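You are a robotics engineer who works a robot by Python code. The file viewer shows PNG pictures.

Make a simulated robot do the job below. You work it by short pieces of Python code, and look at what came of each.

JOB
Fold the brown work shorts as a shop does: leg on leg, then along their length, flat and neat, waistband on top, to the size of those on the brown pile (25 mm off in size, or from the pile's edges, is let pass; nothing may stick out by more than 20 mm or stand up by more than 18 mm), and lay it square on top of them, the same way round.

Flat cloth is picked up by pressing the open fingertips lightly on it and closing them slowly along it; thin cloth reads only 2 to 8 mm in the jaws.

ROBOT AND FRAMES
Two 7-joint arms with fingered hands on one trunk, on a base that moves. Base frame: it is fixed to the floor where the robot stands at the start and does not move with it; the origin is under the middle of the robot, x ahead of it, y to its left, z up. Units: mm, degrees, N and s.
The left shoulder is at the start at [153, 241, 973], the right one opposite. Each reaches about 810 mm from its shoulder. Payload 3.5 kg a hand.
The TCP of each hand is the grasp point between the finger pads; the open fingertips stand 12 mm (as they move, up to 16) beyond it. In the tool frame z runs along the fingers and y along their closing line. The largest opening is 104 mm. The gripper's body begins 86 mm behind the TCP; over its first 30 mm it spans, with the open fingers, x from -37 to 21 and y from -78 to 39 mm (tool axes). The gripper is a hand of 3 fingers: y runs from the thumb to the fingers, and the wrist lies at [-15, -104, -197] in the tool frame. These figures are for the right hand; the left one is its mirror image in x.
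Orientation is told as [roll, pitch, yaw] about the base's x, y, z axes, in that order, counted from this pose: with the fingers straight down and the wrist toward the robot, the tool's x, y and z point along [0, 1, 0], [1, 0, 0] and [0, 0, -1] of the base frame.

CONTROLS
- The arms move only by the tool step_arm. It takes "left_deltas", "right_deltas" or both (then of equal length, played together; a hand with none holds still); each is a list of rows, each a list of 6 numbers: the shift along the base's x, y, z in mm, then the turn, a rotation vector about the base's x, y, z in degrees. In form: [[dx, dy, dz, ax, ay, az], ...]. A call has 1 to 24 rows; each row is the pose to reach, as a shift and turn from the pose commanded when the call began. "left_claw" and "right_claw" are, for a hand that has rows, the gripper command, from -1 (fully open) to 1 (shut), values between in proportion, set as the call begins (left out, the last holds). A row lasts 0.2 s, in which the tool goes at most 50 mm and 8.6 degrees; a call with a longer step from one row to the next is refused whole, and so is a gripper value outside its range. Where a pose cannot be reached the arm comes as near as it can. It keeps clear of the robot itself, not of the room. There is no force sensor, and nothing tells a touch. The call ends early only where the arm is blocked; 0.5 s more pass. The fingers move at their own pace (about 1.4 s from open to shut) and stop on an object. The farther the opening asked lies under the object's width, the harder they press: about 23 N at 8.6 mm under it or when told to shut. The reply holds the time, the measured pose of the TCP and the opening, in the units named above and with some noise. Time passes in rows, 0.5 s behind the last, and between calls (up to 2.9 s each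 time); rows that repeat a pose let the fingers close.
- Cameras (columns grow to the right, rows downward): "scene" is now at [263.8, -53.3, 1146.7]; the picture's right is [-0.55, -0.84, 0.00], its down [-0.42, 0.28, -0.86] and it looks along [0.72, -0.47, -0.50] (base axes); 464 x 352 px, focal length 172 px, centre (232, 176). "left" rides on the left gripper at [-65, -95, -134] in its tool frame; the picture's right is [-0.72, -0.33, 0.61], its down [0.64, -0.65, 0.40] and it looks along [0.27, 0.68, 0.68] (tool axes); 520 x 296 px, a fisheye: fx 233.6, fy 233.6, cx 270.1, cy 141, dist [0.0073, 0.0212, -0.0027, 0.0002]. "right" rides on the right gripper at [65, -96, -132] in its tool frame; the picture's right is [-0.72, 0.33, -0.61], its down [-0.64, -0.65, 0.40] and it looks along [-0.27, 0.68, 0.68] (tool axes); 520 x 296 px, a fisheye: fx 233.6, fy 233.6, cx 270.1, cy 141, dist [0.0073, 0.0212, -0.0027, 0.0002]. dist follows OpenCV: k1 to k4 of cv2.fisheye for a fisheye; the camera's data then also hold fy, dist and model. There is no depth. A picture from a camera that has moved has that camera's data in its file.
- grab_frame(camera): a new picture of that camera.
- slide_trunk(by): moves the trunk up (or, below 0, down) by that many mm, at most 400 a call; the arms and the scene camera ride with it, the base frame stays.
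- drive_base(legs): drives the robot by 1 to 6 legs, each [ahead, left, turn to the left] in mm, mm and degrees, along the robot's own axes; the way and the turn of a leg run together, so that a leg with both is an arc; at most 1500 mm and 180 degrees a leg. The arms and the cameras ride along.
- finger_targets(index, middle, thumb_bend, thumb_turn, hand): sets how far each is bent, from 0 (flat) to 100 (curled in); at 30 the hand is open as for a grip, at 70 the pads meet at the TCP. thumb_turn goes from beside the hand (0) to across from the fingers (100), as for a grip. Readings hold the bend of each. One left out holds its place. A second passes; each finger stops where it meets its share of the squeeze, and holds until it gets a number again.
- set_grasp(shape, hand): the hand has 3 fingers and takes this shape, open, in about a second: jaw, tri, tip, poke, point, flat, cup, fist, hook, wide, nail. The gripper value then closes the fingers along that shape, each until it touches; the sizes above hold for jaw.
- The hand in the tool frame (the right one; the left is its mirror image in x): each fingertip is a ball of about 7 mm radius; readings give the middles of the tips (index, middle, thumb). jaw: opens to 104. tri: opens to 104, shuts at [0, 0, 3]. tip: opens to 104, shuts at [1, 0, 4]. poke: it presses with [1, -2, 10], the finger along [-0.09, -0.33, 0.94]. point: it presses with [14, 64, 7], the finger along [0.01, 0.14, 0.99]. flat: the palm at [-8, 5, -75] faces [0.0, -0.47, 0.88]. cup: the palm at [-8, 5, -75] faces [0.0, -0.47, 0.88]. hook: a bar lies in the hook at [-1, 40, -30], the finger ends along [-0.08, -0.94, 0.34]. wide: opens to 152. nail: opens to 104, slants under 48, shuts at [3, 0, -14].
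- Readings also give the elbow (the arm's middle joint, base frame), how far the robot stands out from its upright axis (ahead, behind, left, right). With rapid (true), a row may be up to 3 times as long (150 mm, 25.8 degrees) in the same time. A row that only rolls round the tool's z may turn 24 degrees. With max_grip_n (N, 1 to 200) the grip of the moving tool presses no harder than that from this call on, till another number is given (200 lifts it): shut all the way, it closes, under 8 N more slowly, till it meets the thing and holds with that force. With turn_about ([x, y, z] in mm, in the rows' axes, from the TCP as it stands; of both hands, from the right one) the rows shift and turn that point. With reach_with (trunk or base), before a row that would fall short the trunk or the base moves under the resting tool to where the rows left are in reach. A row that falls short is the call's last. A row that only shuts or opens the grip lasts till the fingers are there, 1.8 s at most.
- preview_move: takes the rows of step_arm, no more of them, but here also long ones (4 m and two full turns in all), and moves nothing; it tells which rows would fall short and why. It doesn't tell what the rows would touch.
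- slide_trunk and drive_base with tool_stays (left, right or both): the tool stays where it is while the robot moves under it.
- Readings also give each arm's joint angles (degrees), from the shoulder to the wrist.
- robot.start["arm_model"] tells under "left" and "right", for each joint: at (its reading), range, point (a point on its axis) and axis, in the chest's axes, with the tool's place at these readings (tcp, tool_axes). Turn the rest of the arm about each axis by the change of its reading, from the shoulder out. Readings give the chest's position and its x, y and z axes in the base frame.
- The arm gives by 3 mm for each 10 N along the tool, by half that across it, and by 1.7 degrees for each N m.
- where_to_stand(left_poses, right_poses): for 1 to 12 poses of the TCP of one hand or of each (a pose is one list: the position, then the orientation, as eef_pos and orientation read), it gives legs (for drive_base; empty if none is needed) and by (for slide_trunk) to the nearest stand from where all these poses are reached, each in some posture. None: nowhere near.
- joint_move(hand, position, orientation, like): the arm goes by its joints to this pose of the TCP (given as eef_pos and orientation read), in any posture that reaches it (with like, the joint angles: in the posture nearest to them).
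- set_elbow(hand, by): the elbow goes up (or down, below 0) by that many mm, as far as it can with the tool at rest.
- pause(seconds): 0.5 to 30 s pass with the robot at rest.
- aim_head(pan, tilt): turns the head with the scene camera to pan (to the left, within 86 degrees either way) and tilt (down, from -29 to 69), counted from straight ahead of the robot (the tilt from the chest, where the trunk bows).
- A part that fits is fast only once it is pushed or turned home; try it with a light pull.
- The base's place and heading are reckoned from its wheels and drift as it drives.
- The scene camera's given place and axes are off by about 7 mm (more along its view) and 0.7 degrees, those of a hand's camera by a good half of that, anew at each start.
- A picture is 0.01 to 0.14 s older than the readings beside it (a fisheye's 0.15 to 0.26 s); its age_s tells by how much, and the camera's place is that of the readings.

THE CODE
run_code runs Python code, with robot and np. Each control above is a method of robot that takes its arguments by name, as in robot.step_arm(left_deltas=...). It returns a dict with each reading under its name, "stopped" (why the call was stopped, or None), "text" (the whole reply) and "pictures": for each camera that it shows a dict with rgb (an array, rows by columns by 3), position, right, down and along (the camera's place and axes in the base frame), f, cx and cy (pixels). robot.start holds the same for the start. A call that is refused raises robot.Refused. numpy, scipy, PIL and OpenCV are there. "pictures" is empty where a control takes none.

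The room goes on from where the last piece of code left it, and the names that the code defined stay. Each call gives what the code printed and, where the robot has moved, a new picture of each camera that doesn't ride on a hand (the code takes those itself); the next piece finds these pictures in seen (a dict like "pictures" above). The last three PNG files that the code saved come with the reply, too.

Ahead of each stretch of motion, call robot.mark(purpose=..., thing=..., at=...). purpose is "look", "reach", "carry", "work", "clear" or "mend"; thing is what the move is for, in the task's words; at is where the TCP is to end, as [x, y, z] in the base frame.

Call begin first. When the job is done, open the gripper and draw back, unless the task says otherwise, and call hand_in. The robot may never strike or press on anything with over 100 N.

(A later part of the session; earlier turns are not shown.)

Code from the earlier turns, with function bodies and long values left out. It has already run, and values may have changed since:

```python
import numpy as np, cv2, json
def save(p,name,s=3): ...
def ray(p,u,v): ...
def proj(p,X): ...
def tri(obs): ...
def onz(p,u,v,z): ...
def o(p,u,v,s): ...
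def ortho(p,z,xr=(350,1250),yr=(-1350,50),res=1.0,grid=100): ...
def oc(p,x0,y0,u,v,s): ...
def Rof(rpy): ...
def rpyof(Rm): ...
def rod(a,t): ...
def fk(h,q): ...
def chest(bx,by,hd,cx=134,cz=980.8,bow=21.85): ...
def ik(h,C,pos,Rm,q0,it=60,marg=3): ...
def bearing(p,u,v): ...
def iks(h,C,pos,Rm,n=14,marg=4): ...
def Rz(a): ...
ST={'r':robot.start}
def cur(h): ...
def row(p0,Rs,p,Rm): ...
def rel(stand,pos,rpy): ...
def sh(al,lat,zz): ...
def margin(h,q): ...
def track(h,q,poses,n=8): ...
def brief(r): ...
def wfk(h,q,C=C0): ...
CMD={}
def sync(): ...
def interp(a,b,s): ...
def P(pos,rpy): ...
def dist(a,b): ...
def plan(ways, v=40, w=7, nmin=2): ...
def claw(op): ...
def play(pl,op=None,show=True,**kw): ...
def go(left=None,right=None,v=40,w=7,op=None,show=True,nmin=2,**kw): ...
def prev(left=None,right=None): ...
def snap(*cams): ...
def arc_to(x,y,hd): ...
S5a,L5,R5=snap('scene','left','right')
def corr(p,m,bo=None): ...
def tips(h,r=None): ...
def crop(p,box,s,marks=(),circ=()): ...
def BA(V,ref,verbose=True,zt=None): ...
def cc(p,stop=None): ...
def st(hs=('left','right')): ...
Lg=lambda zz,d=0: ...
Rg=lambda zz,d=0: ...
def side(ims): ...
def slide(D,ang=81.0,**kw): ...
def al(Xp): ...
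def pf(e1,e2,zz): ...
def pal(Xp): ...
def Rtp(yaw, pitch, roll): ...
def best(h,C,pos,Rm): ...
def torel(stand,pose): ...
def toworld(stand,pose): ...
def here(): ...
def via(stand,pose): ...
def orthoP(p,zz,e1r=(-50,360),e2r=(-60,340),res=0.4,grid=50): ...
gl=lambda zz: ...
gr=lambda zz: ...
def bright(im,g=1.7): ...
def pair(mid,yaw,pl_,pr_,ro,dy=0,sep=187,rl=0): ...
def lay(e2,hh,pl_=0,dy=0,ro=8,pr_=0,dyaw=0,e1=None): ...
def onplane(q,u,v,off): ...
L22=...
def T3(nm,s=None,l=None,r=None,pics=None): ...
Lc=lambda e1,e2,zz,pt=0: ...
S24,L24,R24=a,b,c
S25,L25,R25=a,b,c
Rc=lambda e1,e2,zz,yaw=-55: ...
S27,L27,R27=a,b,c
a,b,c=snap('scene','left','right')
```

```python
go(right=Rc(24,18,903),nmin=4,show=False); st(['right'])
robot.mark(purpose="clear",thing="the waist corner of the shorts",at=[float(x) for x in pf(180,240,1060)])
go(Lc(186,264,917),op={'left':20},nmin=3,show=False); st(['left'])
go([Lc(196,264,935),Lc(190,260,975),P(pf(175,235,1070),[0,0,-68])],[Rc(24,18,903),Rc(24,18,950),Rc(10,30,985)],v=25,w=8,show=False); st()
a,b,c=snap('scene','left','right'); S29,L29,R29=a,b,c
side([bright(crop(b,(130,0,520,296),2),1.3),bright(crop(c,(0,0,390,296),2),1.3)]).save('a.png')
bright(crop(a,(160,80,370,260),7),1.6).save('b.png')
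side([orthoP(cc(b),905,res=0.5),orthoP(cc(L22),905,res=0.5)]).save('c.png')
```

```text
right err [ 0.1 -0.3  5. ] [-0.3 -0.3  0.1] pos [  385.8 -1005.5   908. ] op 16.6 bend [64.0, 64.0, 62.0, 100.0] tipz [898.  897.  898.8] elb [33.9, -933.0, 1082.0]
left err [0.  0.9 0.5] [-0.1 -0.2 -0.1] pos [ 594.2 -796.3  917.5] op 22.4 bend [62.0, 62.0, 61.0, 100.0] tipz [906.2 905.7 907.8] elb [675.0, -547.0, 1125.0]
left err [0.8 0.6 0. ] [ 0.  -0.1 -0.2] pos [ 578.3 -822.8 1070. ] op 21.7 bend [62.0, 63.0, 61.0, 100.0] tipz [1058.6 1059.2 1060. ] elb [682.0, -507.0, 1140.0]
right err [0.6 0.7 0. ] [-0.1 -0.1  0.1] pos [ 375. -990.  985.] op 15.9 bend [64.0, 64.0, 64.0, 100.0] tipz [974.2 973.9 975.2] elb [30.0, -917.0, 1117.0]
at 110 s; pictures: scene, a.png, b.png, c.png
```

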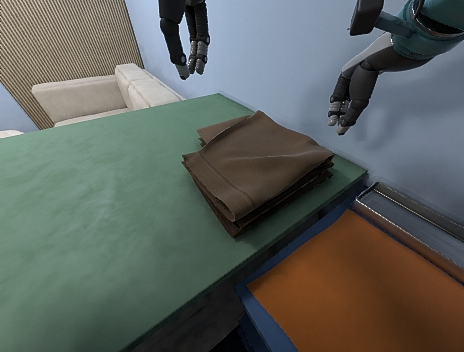

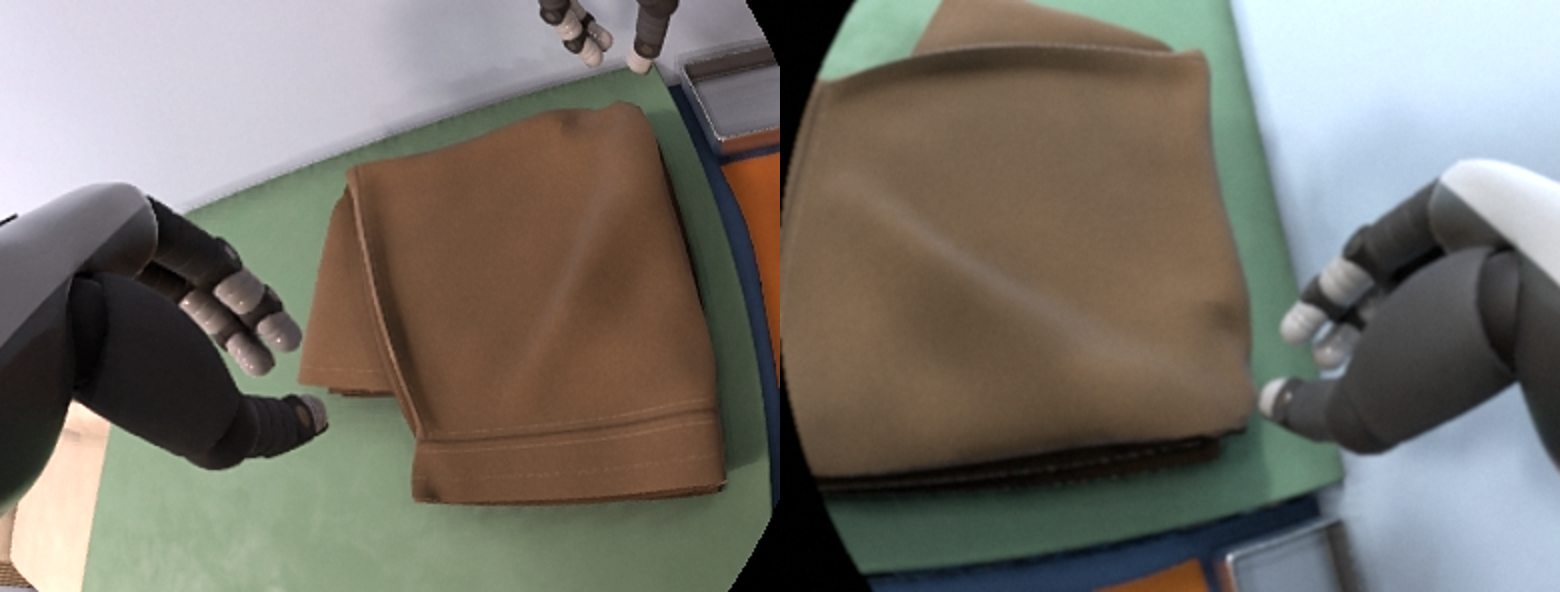

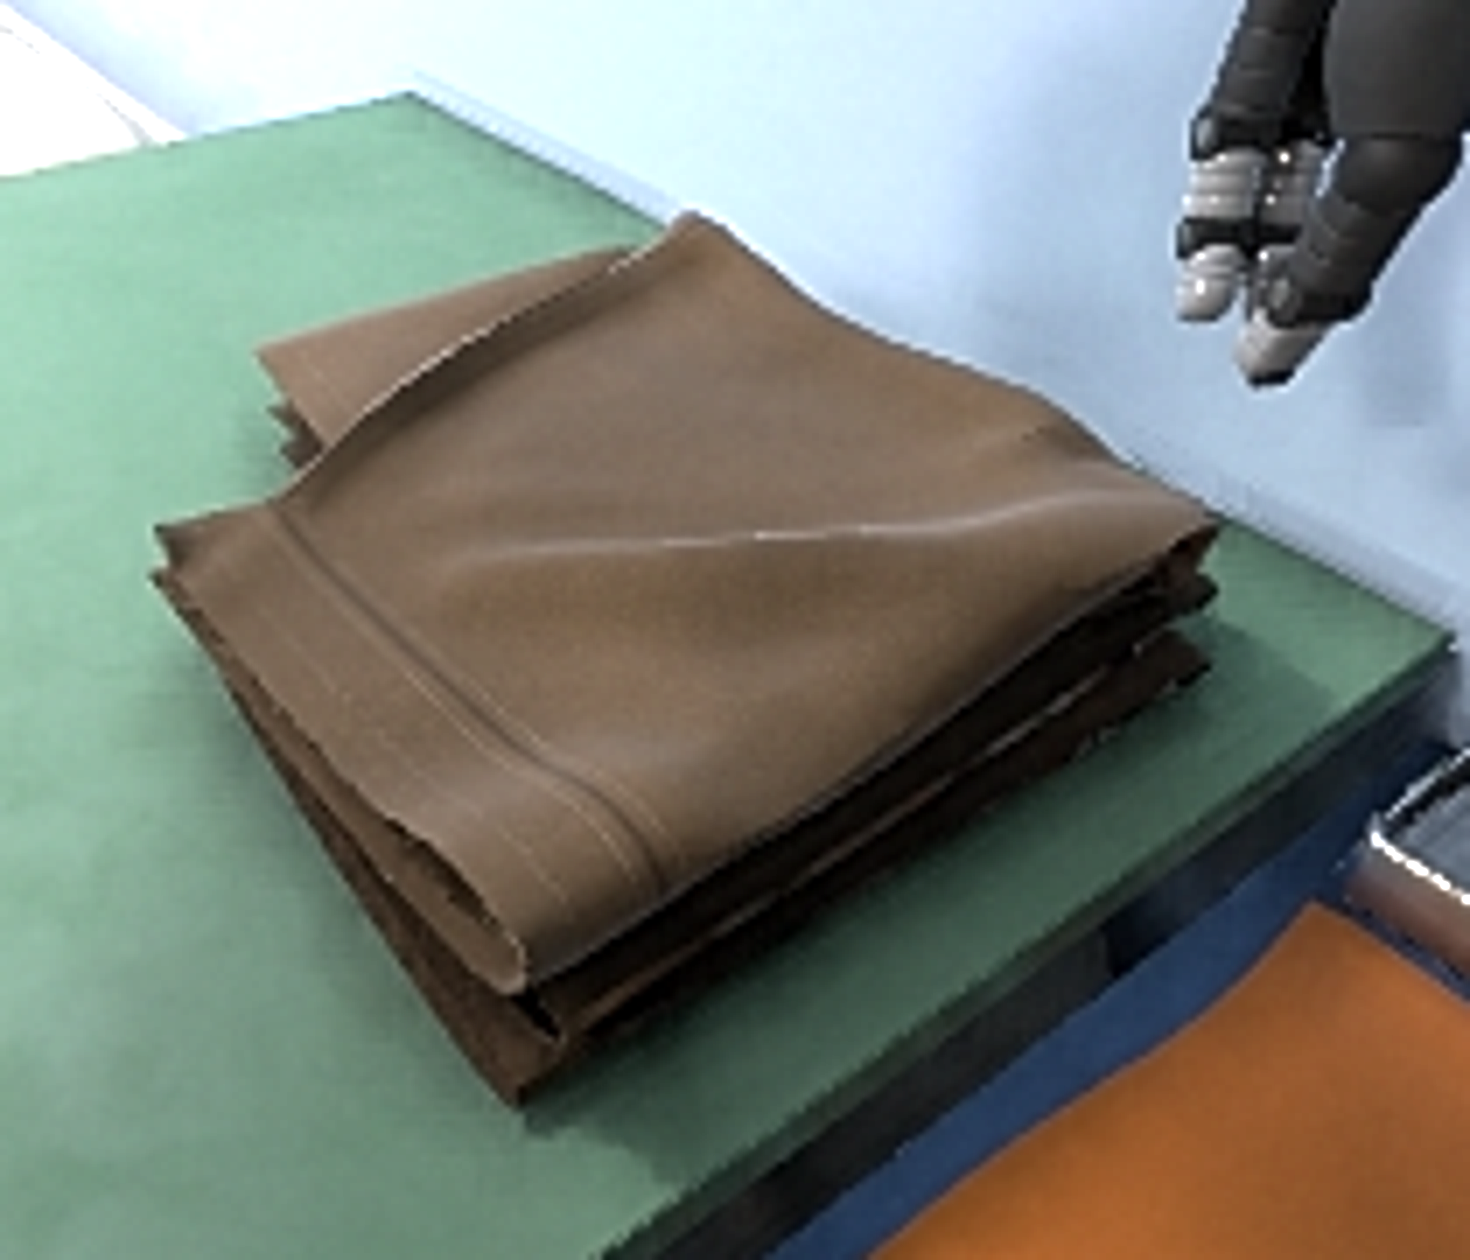

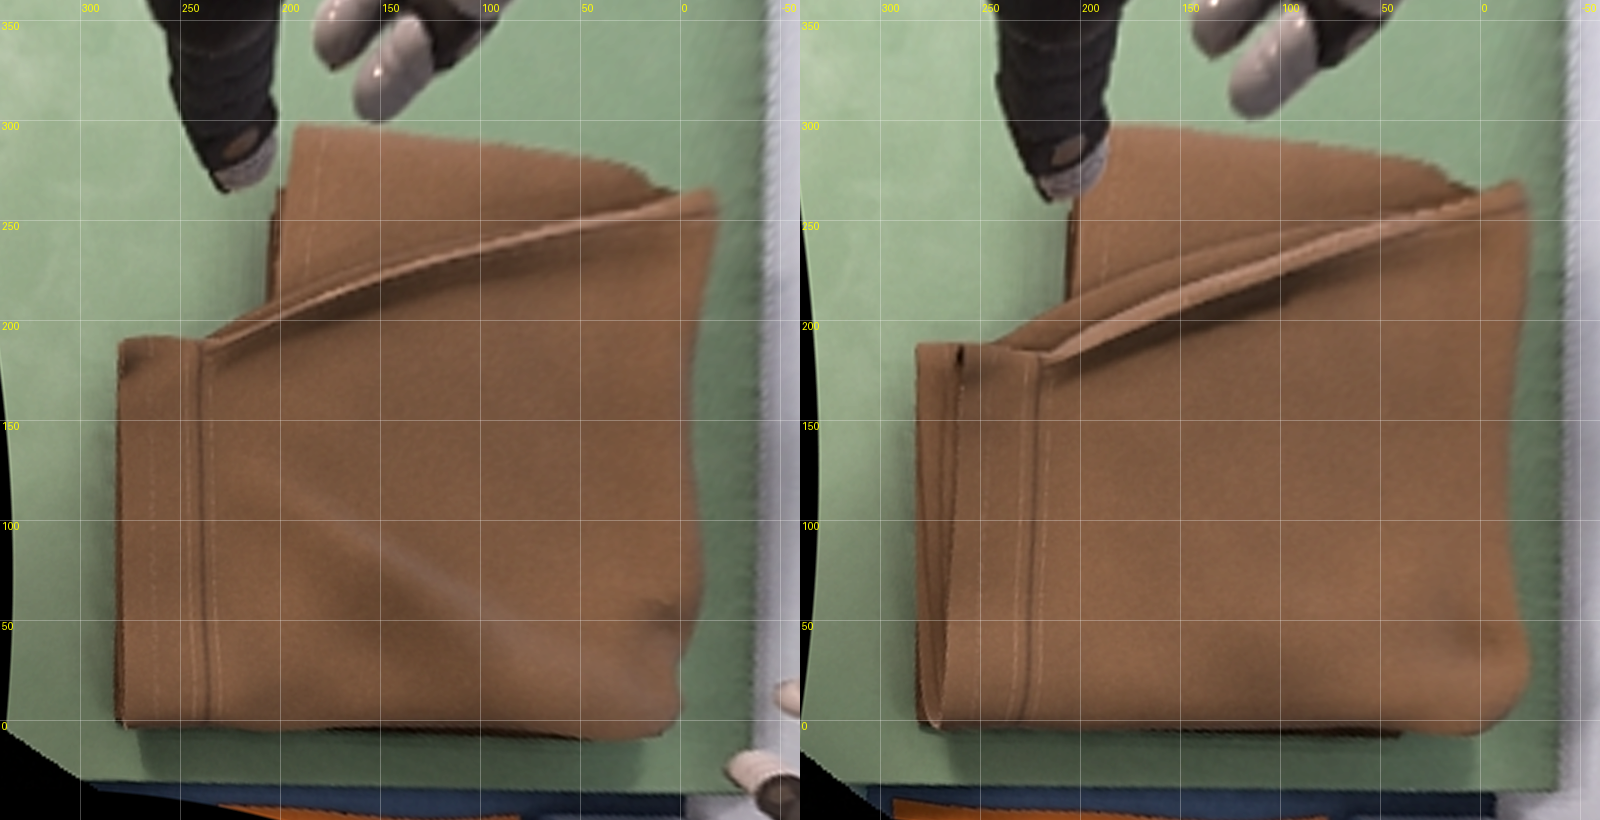

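```python
PS=(S29,L29,R29)
T3('fold outer corner',(690,211),(347,168),(1202,50),PS)
T3('waist top outer',(155,528),(413,499),None,PS)
T3('wb seam outer',(275,503),(419,441),(824,84),PS)
T3('near fold corner',(1218,520),(641,108),(1250,415),PS)
def curve_z(pa,uv,pb,poly):
    # height at which the ray of uv in pa meets the polyline (pixels) seen in pb
    best=None; poly=np.array(poly,float)
    for zz in np.arange(880,950,0.5):
        Xp=onz(pa,*uv,zz); w=proj(pb,Xp); dm=1e9
        for i in range(len(poly)-1):
            d=poly[i+1]-poly[i]; t=np.clip((w-poly[i])@d/(d@d),0,1); dm=min(dm,np.linalg.norm(poly[i]+t*d-w))
        if best is None or dm<best[0]: best=(round(dm,1),pal(Xp).tolist(),zz)
    return best
sp=lambda u,v:(160+(u+.5)/7-.5,80+(v+.5)/7-.5); lp=lambda u,v:(130+(u+.5)/2-.5,(v+.5)/2-.5)
ridgeL=[lp(*x) for x in [(518,385),(550,310),(580,235),(612,160),(630,120)]]
for uv in [(560,548),(760,535),(900,528),(1080,497)]: print('ridge',curve_z(cc(S29),sp(*uv),cc(L29),ridgeL))
seamL=[lp(*x) for x in [(350,175),(358,225),(370,280),(388,350),(415,425)]]
for uv in [(370,410),(460,342),(560,292),(640,253)]: print('seam',curve_z(cc(S29),sp(*uv),cc(L29),seamL))
wbL=[lp(*x) for x in [(419,441),(500,437),(600,422),(715,408)]]
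for uv in [(340,585),(430,675),(520,748),(600,795),(645,850)]: print('wb line',curve_z(cc(S29),sp(*uv),cc(L29),wbL))
rp=lambda u,v:((u-780+.5)/2-.5,(v+.5)/2-.5)
foldR=[rp(*x) for x in [(1206,70),(1213,150),(1225,220),(1245,285),(1251,340),(1253,400)]]
for uv in [(770,272),(850,325),(950,365),(1040,396),(1120,456)]: print('fold sil',curve_z(cc(S29),sp(*uv),cc(R29),foldR))
```

```text
fold outer corner [246.9  10.6] 931.9 [[0.6, -0.5], [-0.3, 1.2], [-0.1, 0.5]]
waist top outer [185.7 279. ] 914.6 [[-0.2, 0.0], [0.1, -0.3]]
wb seam outer [185.5 240.4] 909.0 [[-0.5, -0.2], [0.8, -0.1], [0.7, -0.2]]
near fold corner [-0.8 24.5] 923.7 [[0.1, -0.4], [-3.0, -1.7], [-3.2, 4.9]]
ridge (np.float64(0.1), [105.9, 185.5], np.float64(916.0))
ridge (np.float64(0.0), [76.5, 133.2], np.float64(916.5))
ridge (np.float64(0.1), [53.8, 98.1], np.float64(918.0))
ridge (np.float64(0.0), [22.7, 62.3], np.float64(932.5))
seam (np.float64(0.1), [201.6, 194.0], np.float64(919.0))
seam (np.float64(0.1), [214.9, 148.8], np.float64(925.0))
seam (np.float64(0.1), [231.9, 91.4], np.float64(922.0))
seam (np.float64(0.1), [242.9, 42.2], np.float64(921.5))
wb line (np.float64(0.1), [145.0, 239.0], np.float64(901.0))
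wb line (np.float64(0.0), [99.5, 235.7], np.float64(896.5))
wb line (np.float64(0.0), [56.3, 235.1], np.float64(903.0))
wb line (np.float64(0.1), [20.9, 237.7], np.float64(919.0))
wb line (np.float64(0.1), [4.1, 237.8], np.float64(916.0))
fold sil (np.float64(0.1), [208.5, 1.0], np.float64(915.5))
fold sil (np.float64(0.2), [163.4, 0.7], np.float64(910.5))
fold sil (np.float64(0.0), [112.6, 5.1], np.float64(917.0))
fold sil (np.float64(0.1), [76.3, 3.9], np.float64(921.0))
fold sil (np.float64(0.0), [43.3, 2.9], np.float64(914.0))
at 110 s; pictures: none, as the robot has not moved
```

```python
def pat(l=None,r=None,op=None,zh=958,hold=2,check=True):
    # l, r: (e1,e2,z,yaw[,de1,de2]) : come in from the offset, press, hold
    def ways(t):
        e1,e2,zz,yaw=t[:4]; d1,d2=(t[4:6] if len(t)>4 else (0,0))
        return [P(pf(e1+d1,e2+d2,zh),[0,0,yaw]),P(pf(e1+d1,e2+d2,zz+32),[0,0,yaw])],P(pf(e1,e2,zz),[0,0,yaw])
    W={h:ways(t) for h,t in (('left',l),('right',r)) if t}
    t=robot.preview_move(**{h+'_deltas':[row(*CMD[h],*p) for p in w[0]+[w[1]]] for h,w in W.items()})['text']
    if not t.startswith('every'): print(t); return False
    p1=plan({h:w[0] for h,w in W.items()},v=35,w=8)
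    for h,w in W.items(): p1[h]+= [interp(w[0][-1],w[1],s) for s in (0.35,0.65,0.88,1.0)]+[w[1]]*hold
    play(p1,op,show=False); st(list(W)); return True
def up(hs=('left','right'),zh=958):
    return {h:(np.r_[CMD[h][0][:2],zh],CMD[h][1]) for h in hs}
robot.mark(purpose="work",thing="press the fold of the shorts flat",at=[float(x) for x in pf(240,16,902)])
ok=pat(l=(240,17,902,-78),r=(74,14,902,-60),op={'left':16,'right':16})
a,b,c=snap('scene','left','right')
side([bright(crop(b,(130,0,520,296),2),1.3),bright(crop(c,(0,0,390,296),2),1.3)]).save('a.png')
bright(crop(a,(160,80,370,260),7),1.6).save('b.png')
```

```text
left err [-0.8  0.5  7.2] [-0.4 -0.1  0.2] pos [  596.2 -1049.5   909.2] op 18.5 bend [64.0, 63.0, 62.0, 100.0] tipz [898.1 897.6 899.7] elb [602.0, -670.0, 1051.0]
right err [-0.3  0.3  8.1] [-0.2 -0.3  0.1] pos [  433.5 -1019.    910.1] op 15.1 bend [65.0, 64.0, 64.0, 100.0] tipz [899.  899.  900.1] elb [89.0, -924.0, 1083.0]
at 114 s; pictures: scene, a.png, b.png
```

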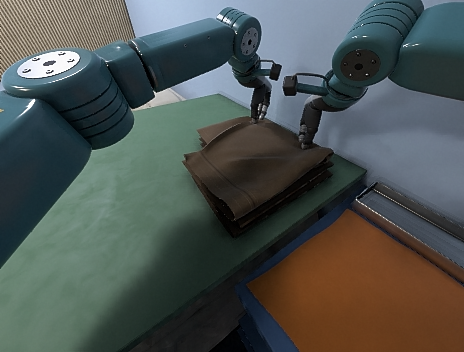

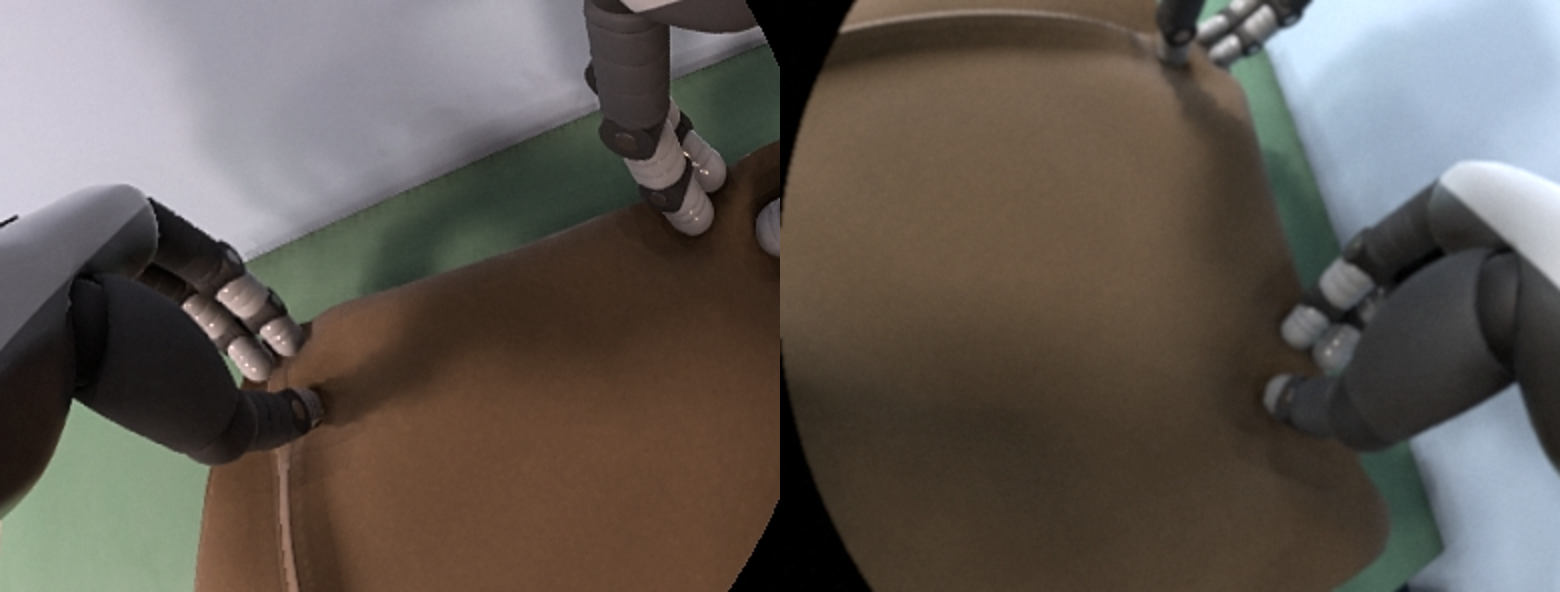

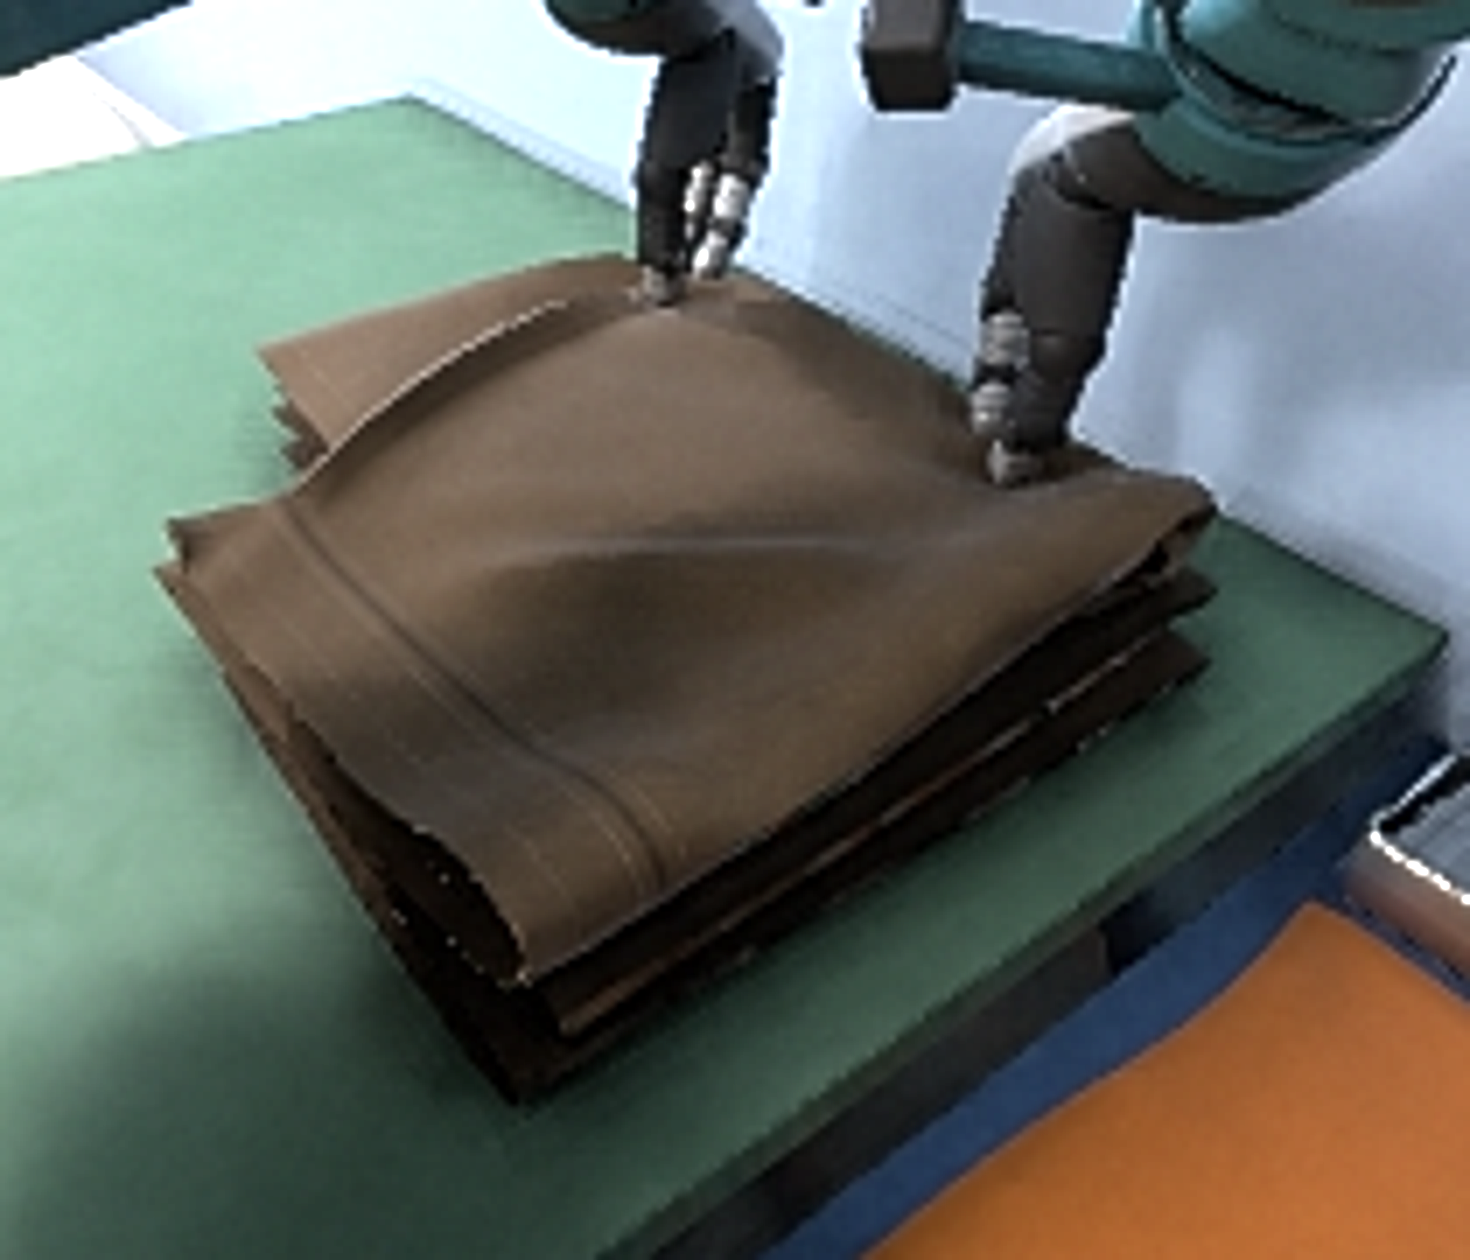

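```python
u=up(zh=945); go(u['left'],u['right'],v=25,show=False)
a,=snap('scene'); S30=a
robot.mark(purpose="work",thing="press the side seam and the centre fold of the shorts flat",at=[float(x) for x in pf(226,105,905)])
ok=pat(l=(225,108,905,-86,-6,0),r=(20,178,903,-90,4,0),op={'left':62,'right':76},zh=950)
a,b,c=snap('scene','left','right')
side([bright(crop(b,(130,0,520,296),2),1.3),bright(crop(c,(0,0,390,296),2),1.3)]).save('a.png')
side([bright(crop(p,(170,90,355,245),4),1.6) for p in (S30,a)]).save('b.png')
```

```text
left err [-1.5  0.5  5.6] [-0.3  0.3 -0.1] pos [ 599.2 -957.4  910.6] op 62.0 bend [46.0, 47.0, 46.0, 99.0] tipz [899.1 900.  900.3] elb [684.0, -588.0, 1054.0]
right err [1.  0.6 6. ] [-0.8 -0.3  0.2] pos [ 415.2 -847.2  909. ] op 74.1 bend [41.0, 41.0, 42.0, 99.0] tipz [899.3 898.5 898.4] elb [152.0, -869.0, 1135.0]
at 118 s; pictures: scene, a.png, b.png
```

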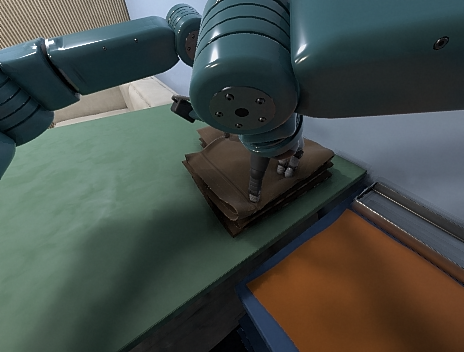

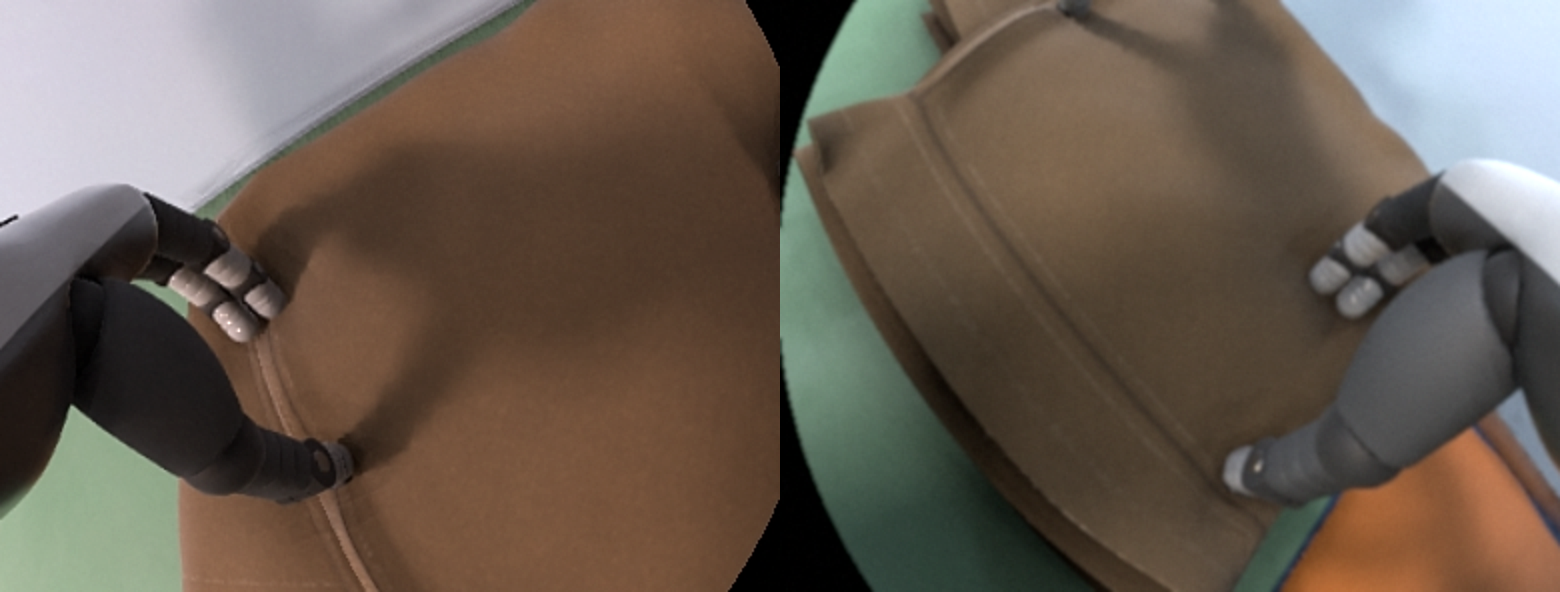

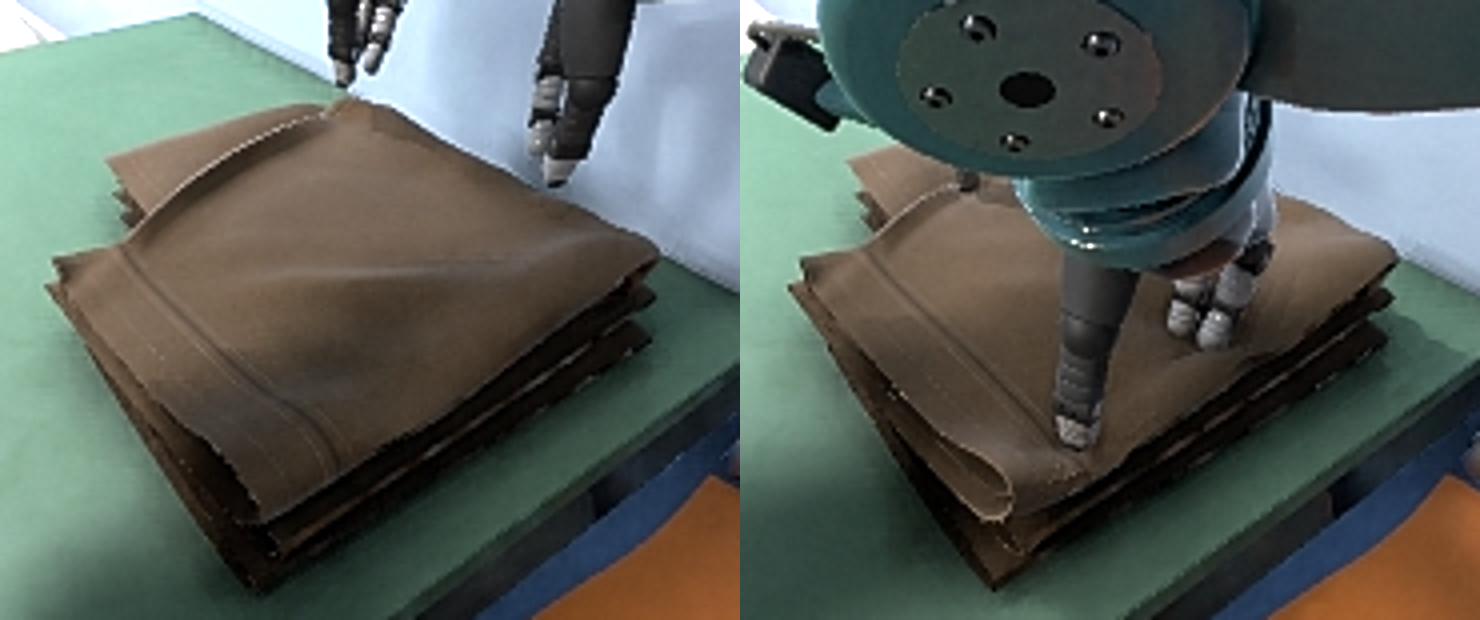

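```python
u=up(zh=945); go(u['left'],u['right'],v=25,show=False)
robot.mark(purpose="work",thing="press the side seam and the waist corner of the shorts flat",at=[float(x) for x in pf(189,218,905)])
ok=pat(l=(189,219,905,-84,-6,0),r=(22,62,906,-78,4,0),op={'left':66,'right':44},zh=950)
robot.mark(purpose="clear",thing="the folded shorts",at=[float(x) for x in pf(175,235,1070)])
u=up(zh=950)
go([u['left'],P(pf(172,232,1075),[0,0,-70])],[u['right'],P(pf(-100,150,1000),[10,0,-65])],v=30,show=False); st()
a,b,c=snap('scene','left','right'); S31,L31,R31=a,b,c
side([bright(crop(b,(130,0,520,296),2),1.3),bright(crop(c,(0,0,390,296),2),1.3)]).save('a.png')
bright(crop(a,(160,80,370,260),7),1.6).save('b.png')
side([orthoP(cc(b),908,res=0.5),orthoP(cc(L5),887,res=0.5)]).save('c.png')
```

```text
left err [-1.2  0.6  4.4] [-0.7  0.2 -0. ] pos [ 586.8 -841.3  909.4] op 66.0 bend [44.0, 45.0, 45.0, 99.0] tipz [898.6 899.  899.1] elb [726.0, -493.0, 1056.0]
right err [1.2 0.3 5. ] [-0.6 -0.4  0.1] pos [ 393.8 -961.4  911. ] op 43.6 bend [53.0, 53.0, 53.0, 100.0] tipz [900.6 900.  900.4] elb [81.0, -914.0, 1110.0]
left err [-0.3  0.7  0.1] [-0.1  0.2  0.2] pos [ 573.7 -825.  1075.1] op 66.4 bend [45.0, 45.0, 44.0, 99.0] tipz [1063.8 1064.3 1065.3] elb [681.0, -511.0, 1140.0]
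right err [-0.4  0.6  0.4] [-0.1 -0.  -0.2] pos [ 290.6 -850.2 1000.4] op 44.5 bend [53.0, 53.0, 53.0, 100.0] tipz [990.7 987.3 990.1] elb [-44.1, -897.0, 1138.0]
at 124 s; pictures: scene, a.png, b.png, c.png
```

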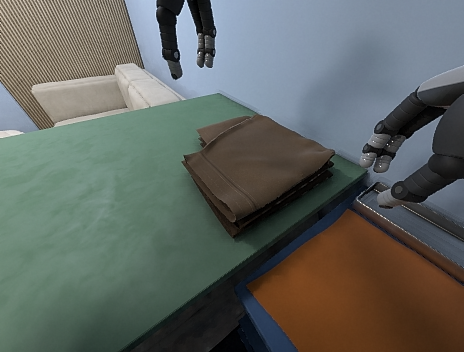

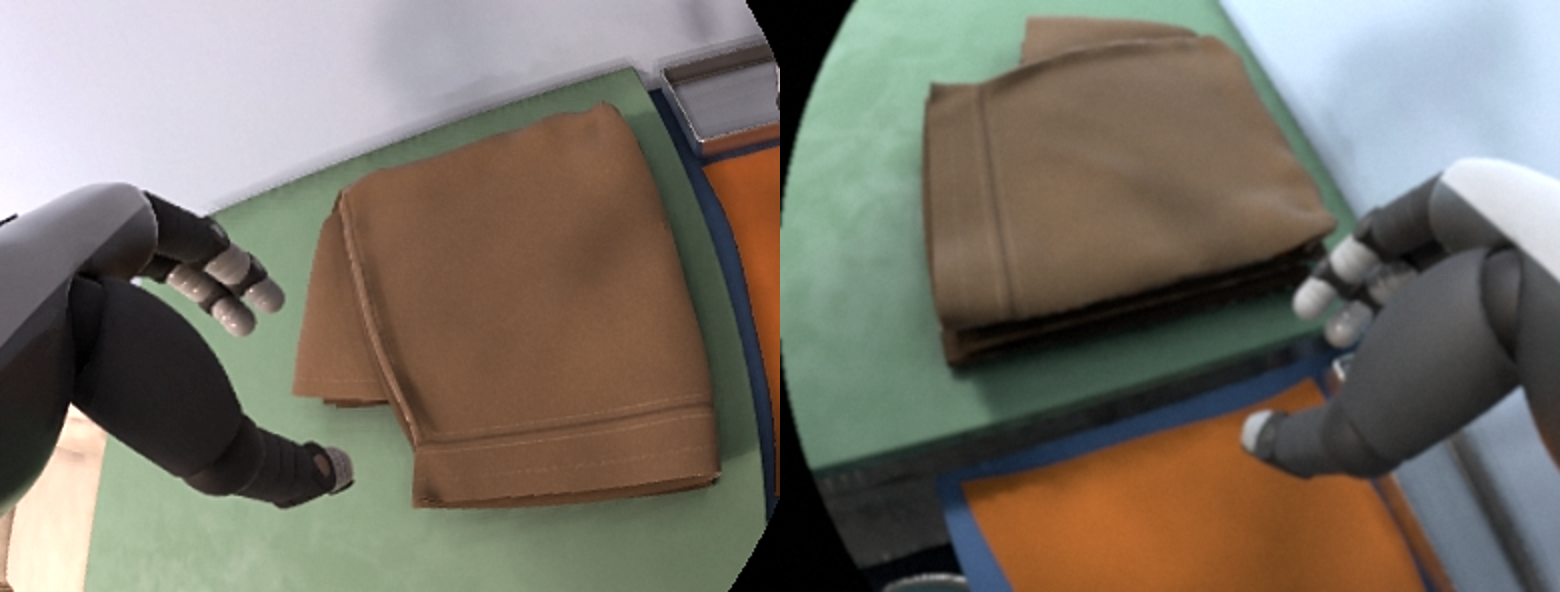

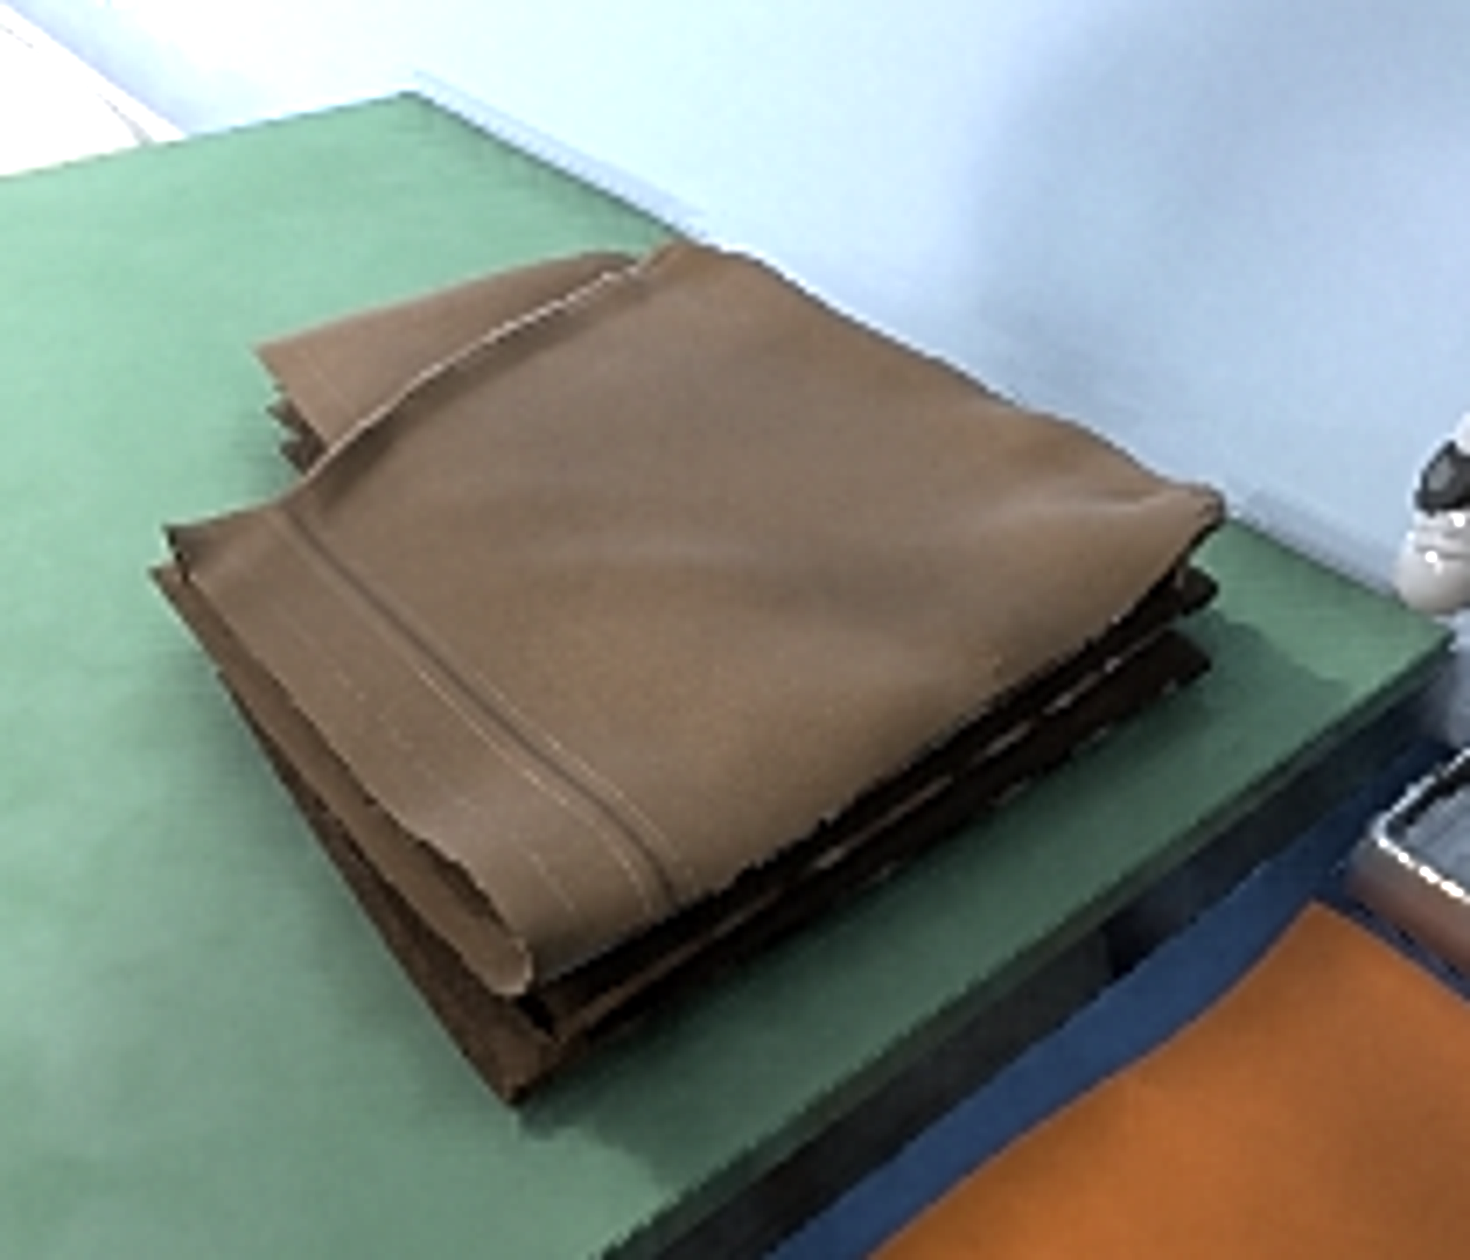

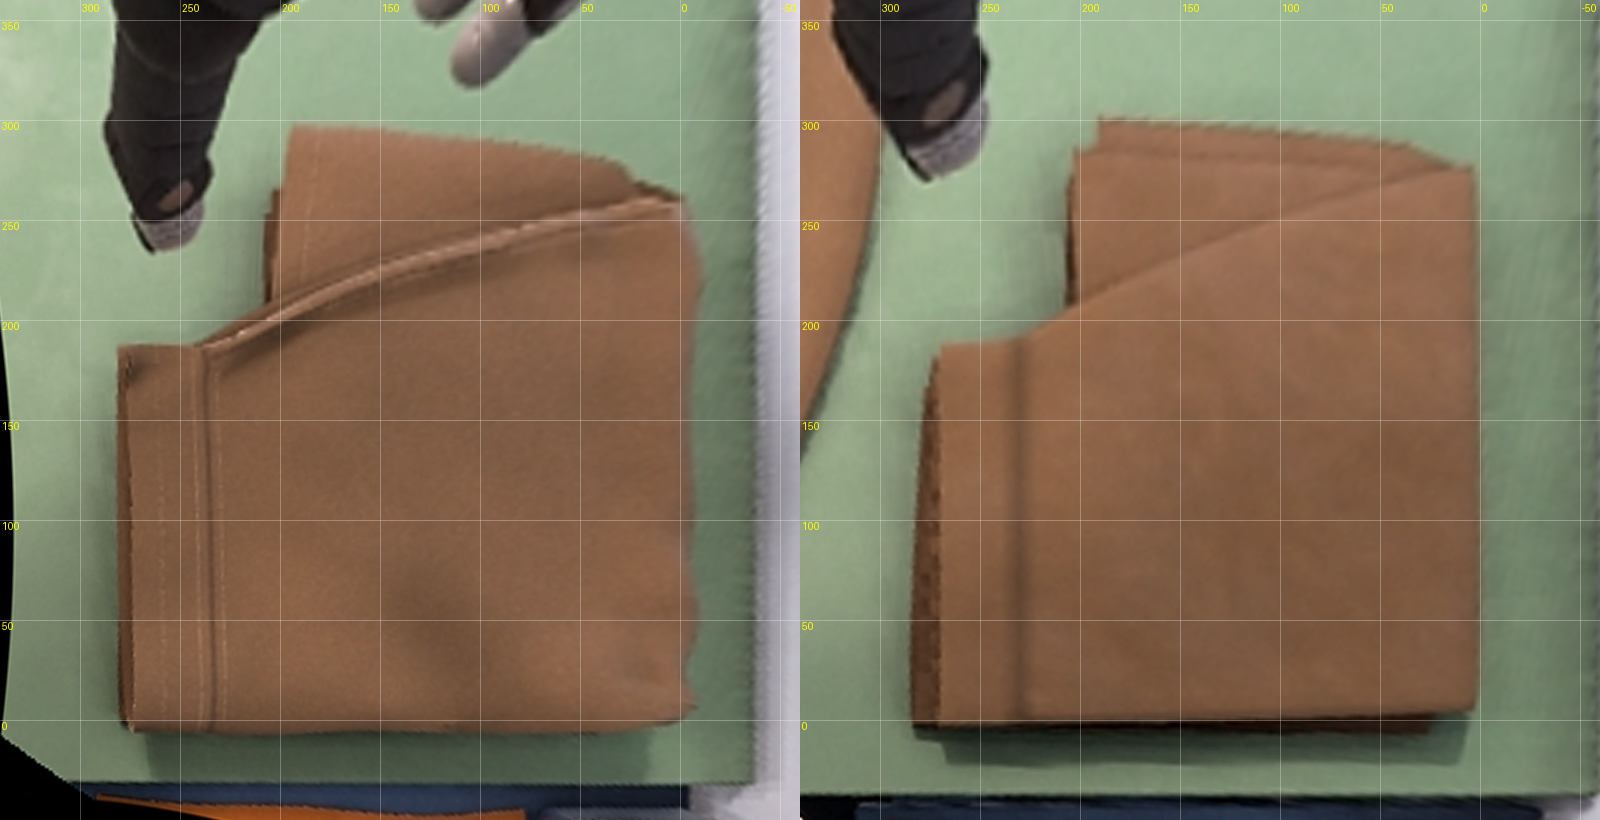

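```python
PS=(S31,L31,R31)
T3('fold outer corner',(680,241),(345,187),(1205,36),PS)
T3('near fold corner',(1218,494),(604,101),(1334,219),PS)
T3('waist top outer',(163,527),None,(931,82),PS)
T3('waist low outer',(150,571),(412,507),None,PS)
T3('wb seam outer',(280,506),(418,445),(980,84),PS)
T3('hem corner',(254,351),(293,395),(1027,17),PS)
seamL=[lp(*x) for x in [(341,197),(351,250),(366,310),(386,375),(415,438)]]
for uv in [(330,455),(410,388),(500,330),(600,276)]: print('seam',curve_z(cc(S31),sp(*uv),cc(L31),seamL))
wbL=[lp(*x) for x in [(418,445),(500,438),(600,421),(710,404)]]
for uv in [(345,572),(430,662),(520,745),(590,795),(640,850),(665,890)]: print('wb line',curve_z(cc(S31),sp(*uv),cc(L31),wbL))
foldR=[rp(*x) for x in [(1228,44),(1245,70),(1262,105),(1292,152),(1310,185),(1334,219)]]
for uv in [(740,254),(850,318),(940,358),(1010,402),(1075,424),(1160,480)]: print('fold sil',curve_z(cc(S31),sp(*uv),cc(R31),foldR))
bright(crop(R31,(60,0,300,200),6),1.8).save('a.png')
bright(crop(L31,(265,35,500,270),6),1.5).save('b.png')
bright(crop(S31,(270,125,345,200),14),2.2).save('c.png')
```

```text
fold outer corner [241.3  23.7] 924.1 [[-0.4, -0.7], [1.6, 4.6], [4.1, -1.0]]
near fold corner [8.8 9.3] 921.8 [[-0.2, -0.7], [0.2, 1.5], [1.3, 0.4]]
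waist top outer [183.9 276.4] 914.7 [[-0.0, -0.1], [0.0, 0.1]]
waist low outer [193.  281.2] 894.1 [[-0.0, 0.0], [0.0, -0.0]]
wb seam outer [184.6 238.9] 907.7 [[-0.5, -0.3], [0.3, 0.1], [0.5, 0.4]]
hem corner [303.5 192. ] 896.3 [[-0.6, -0.2], [0.5, 0.1], [0.7, 0.0]]
seam (np.float64(0.1), [197.5, 212.3], np.float64(909.5))
seam (np.float64(0.0), [214.8, 170.2], np.float64(913.0))
seam (np.float64(0.1), [230.4, 120.5], np.float64(914.5))
seam (np.float64(0.1), [245.1, 60.7], np.float64(915.0))
wb line (np.float64(0.0), [143.1, 237.5], np.float64(906.0))
wb line (np.float64(0.0), [100.6, 234.5], np.float64(899.5))
wb line (np.float64(0.0), [59.0, 232.9], np.float64(900.0))
wb line (np.float64(0.0), [27.9, 234.4], np.float64(910.0))
wb line (np.float64(0.0), [8.8, 234.5], np.float64(908.5))
wb line (np.float64(0.0), [-0.1, 233.8], np.float64(902.5))
fold sil (np.float64(0.0), [217.6, 10.2], np.float64(921.5))
fold sil (np.float64(0.0), [158.1, 8.2], np.float64(917.0))
fold sil (np.float64(0.0), [109.5, 16.8], np.float64(924.0))
fold sil (np.float64(0.1), [85.2, 5.7], np.float64(914.5))
fold sil (np.float64(0.0), [53.8, 18.4], np.float64(925.5))
fold sil (np.float64(0.0), [28.7, 1.6], np.float64(911.5))
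at 124 s; pictures: a.png, b.png, c.png
```

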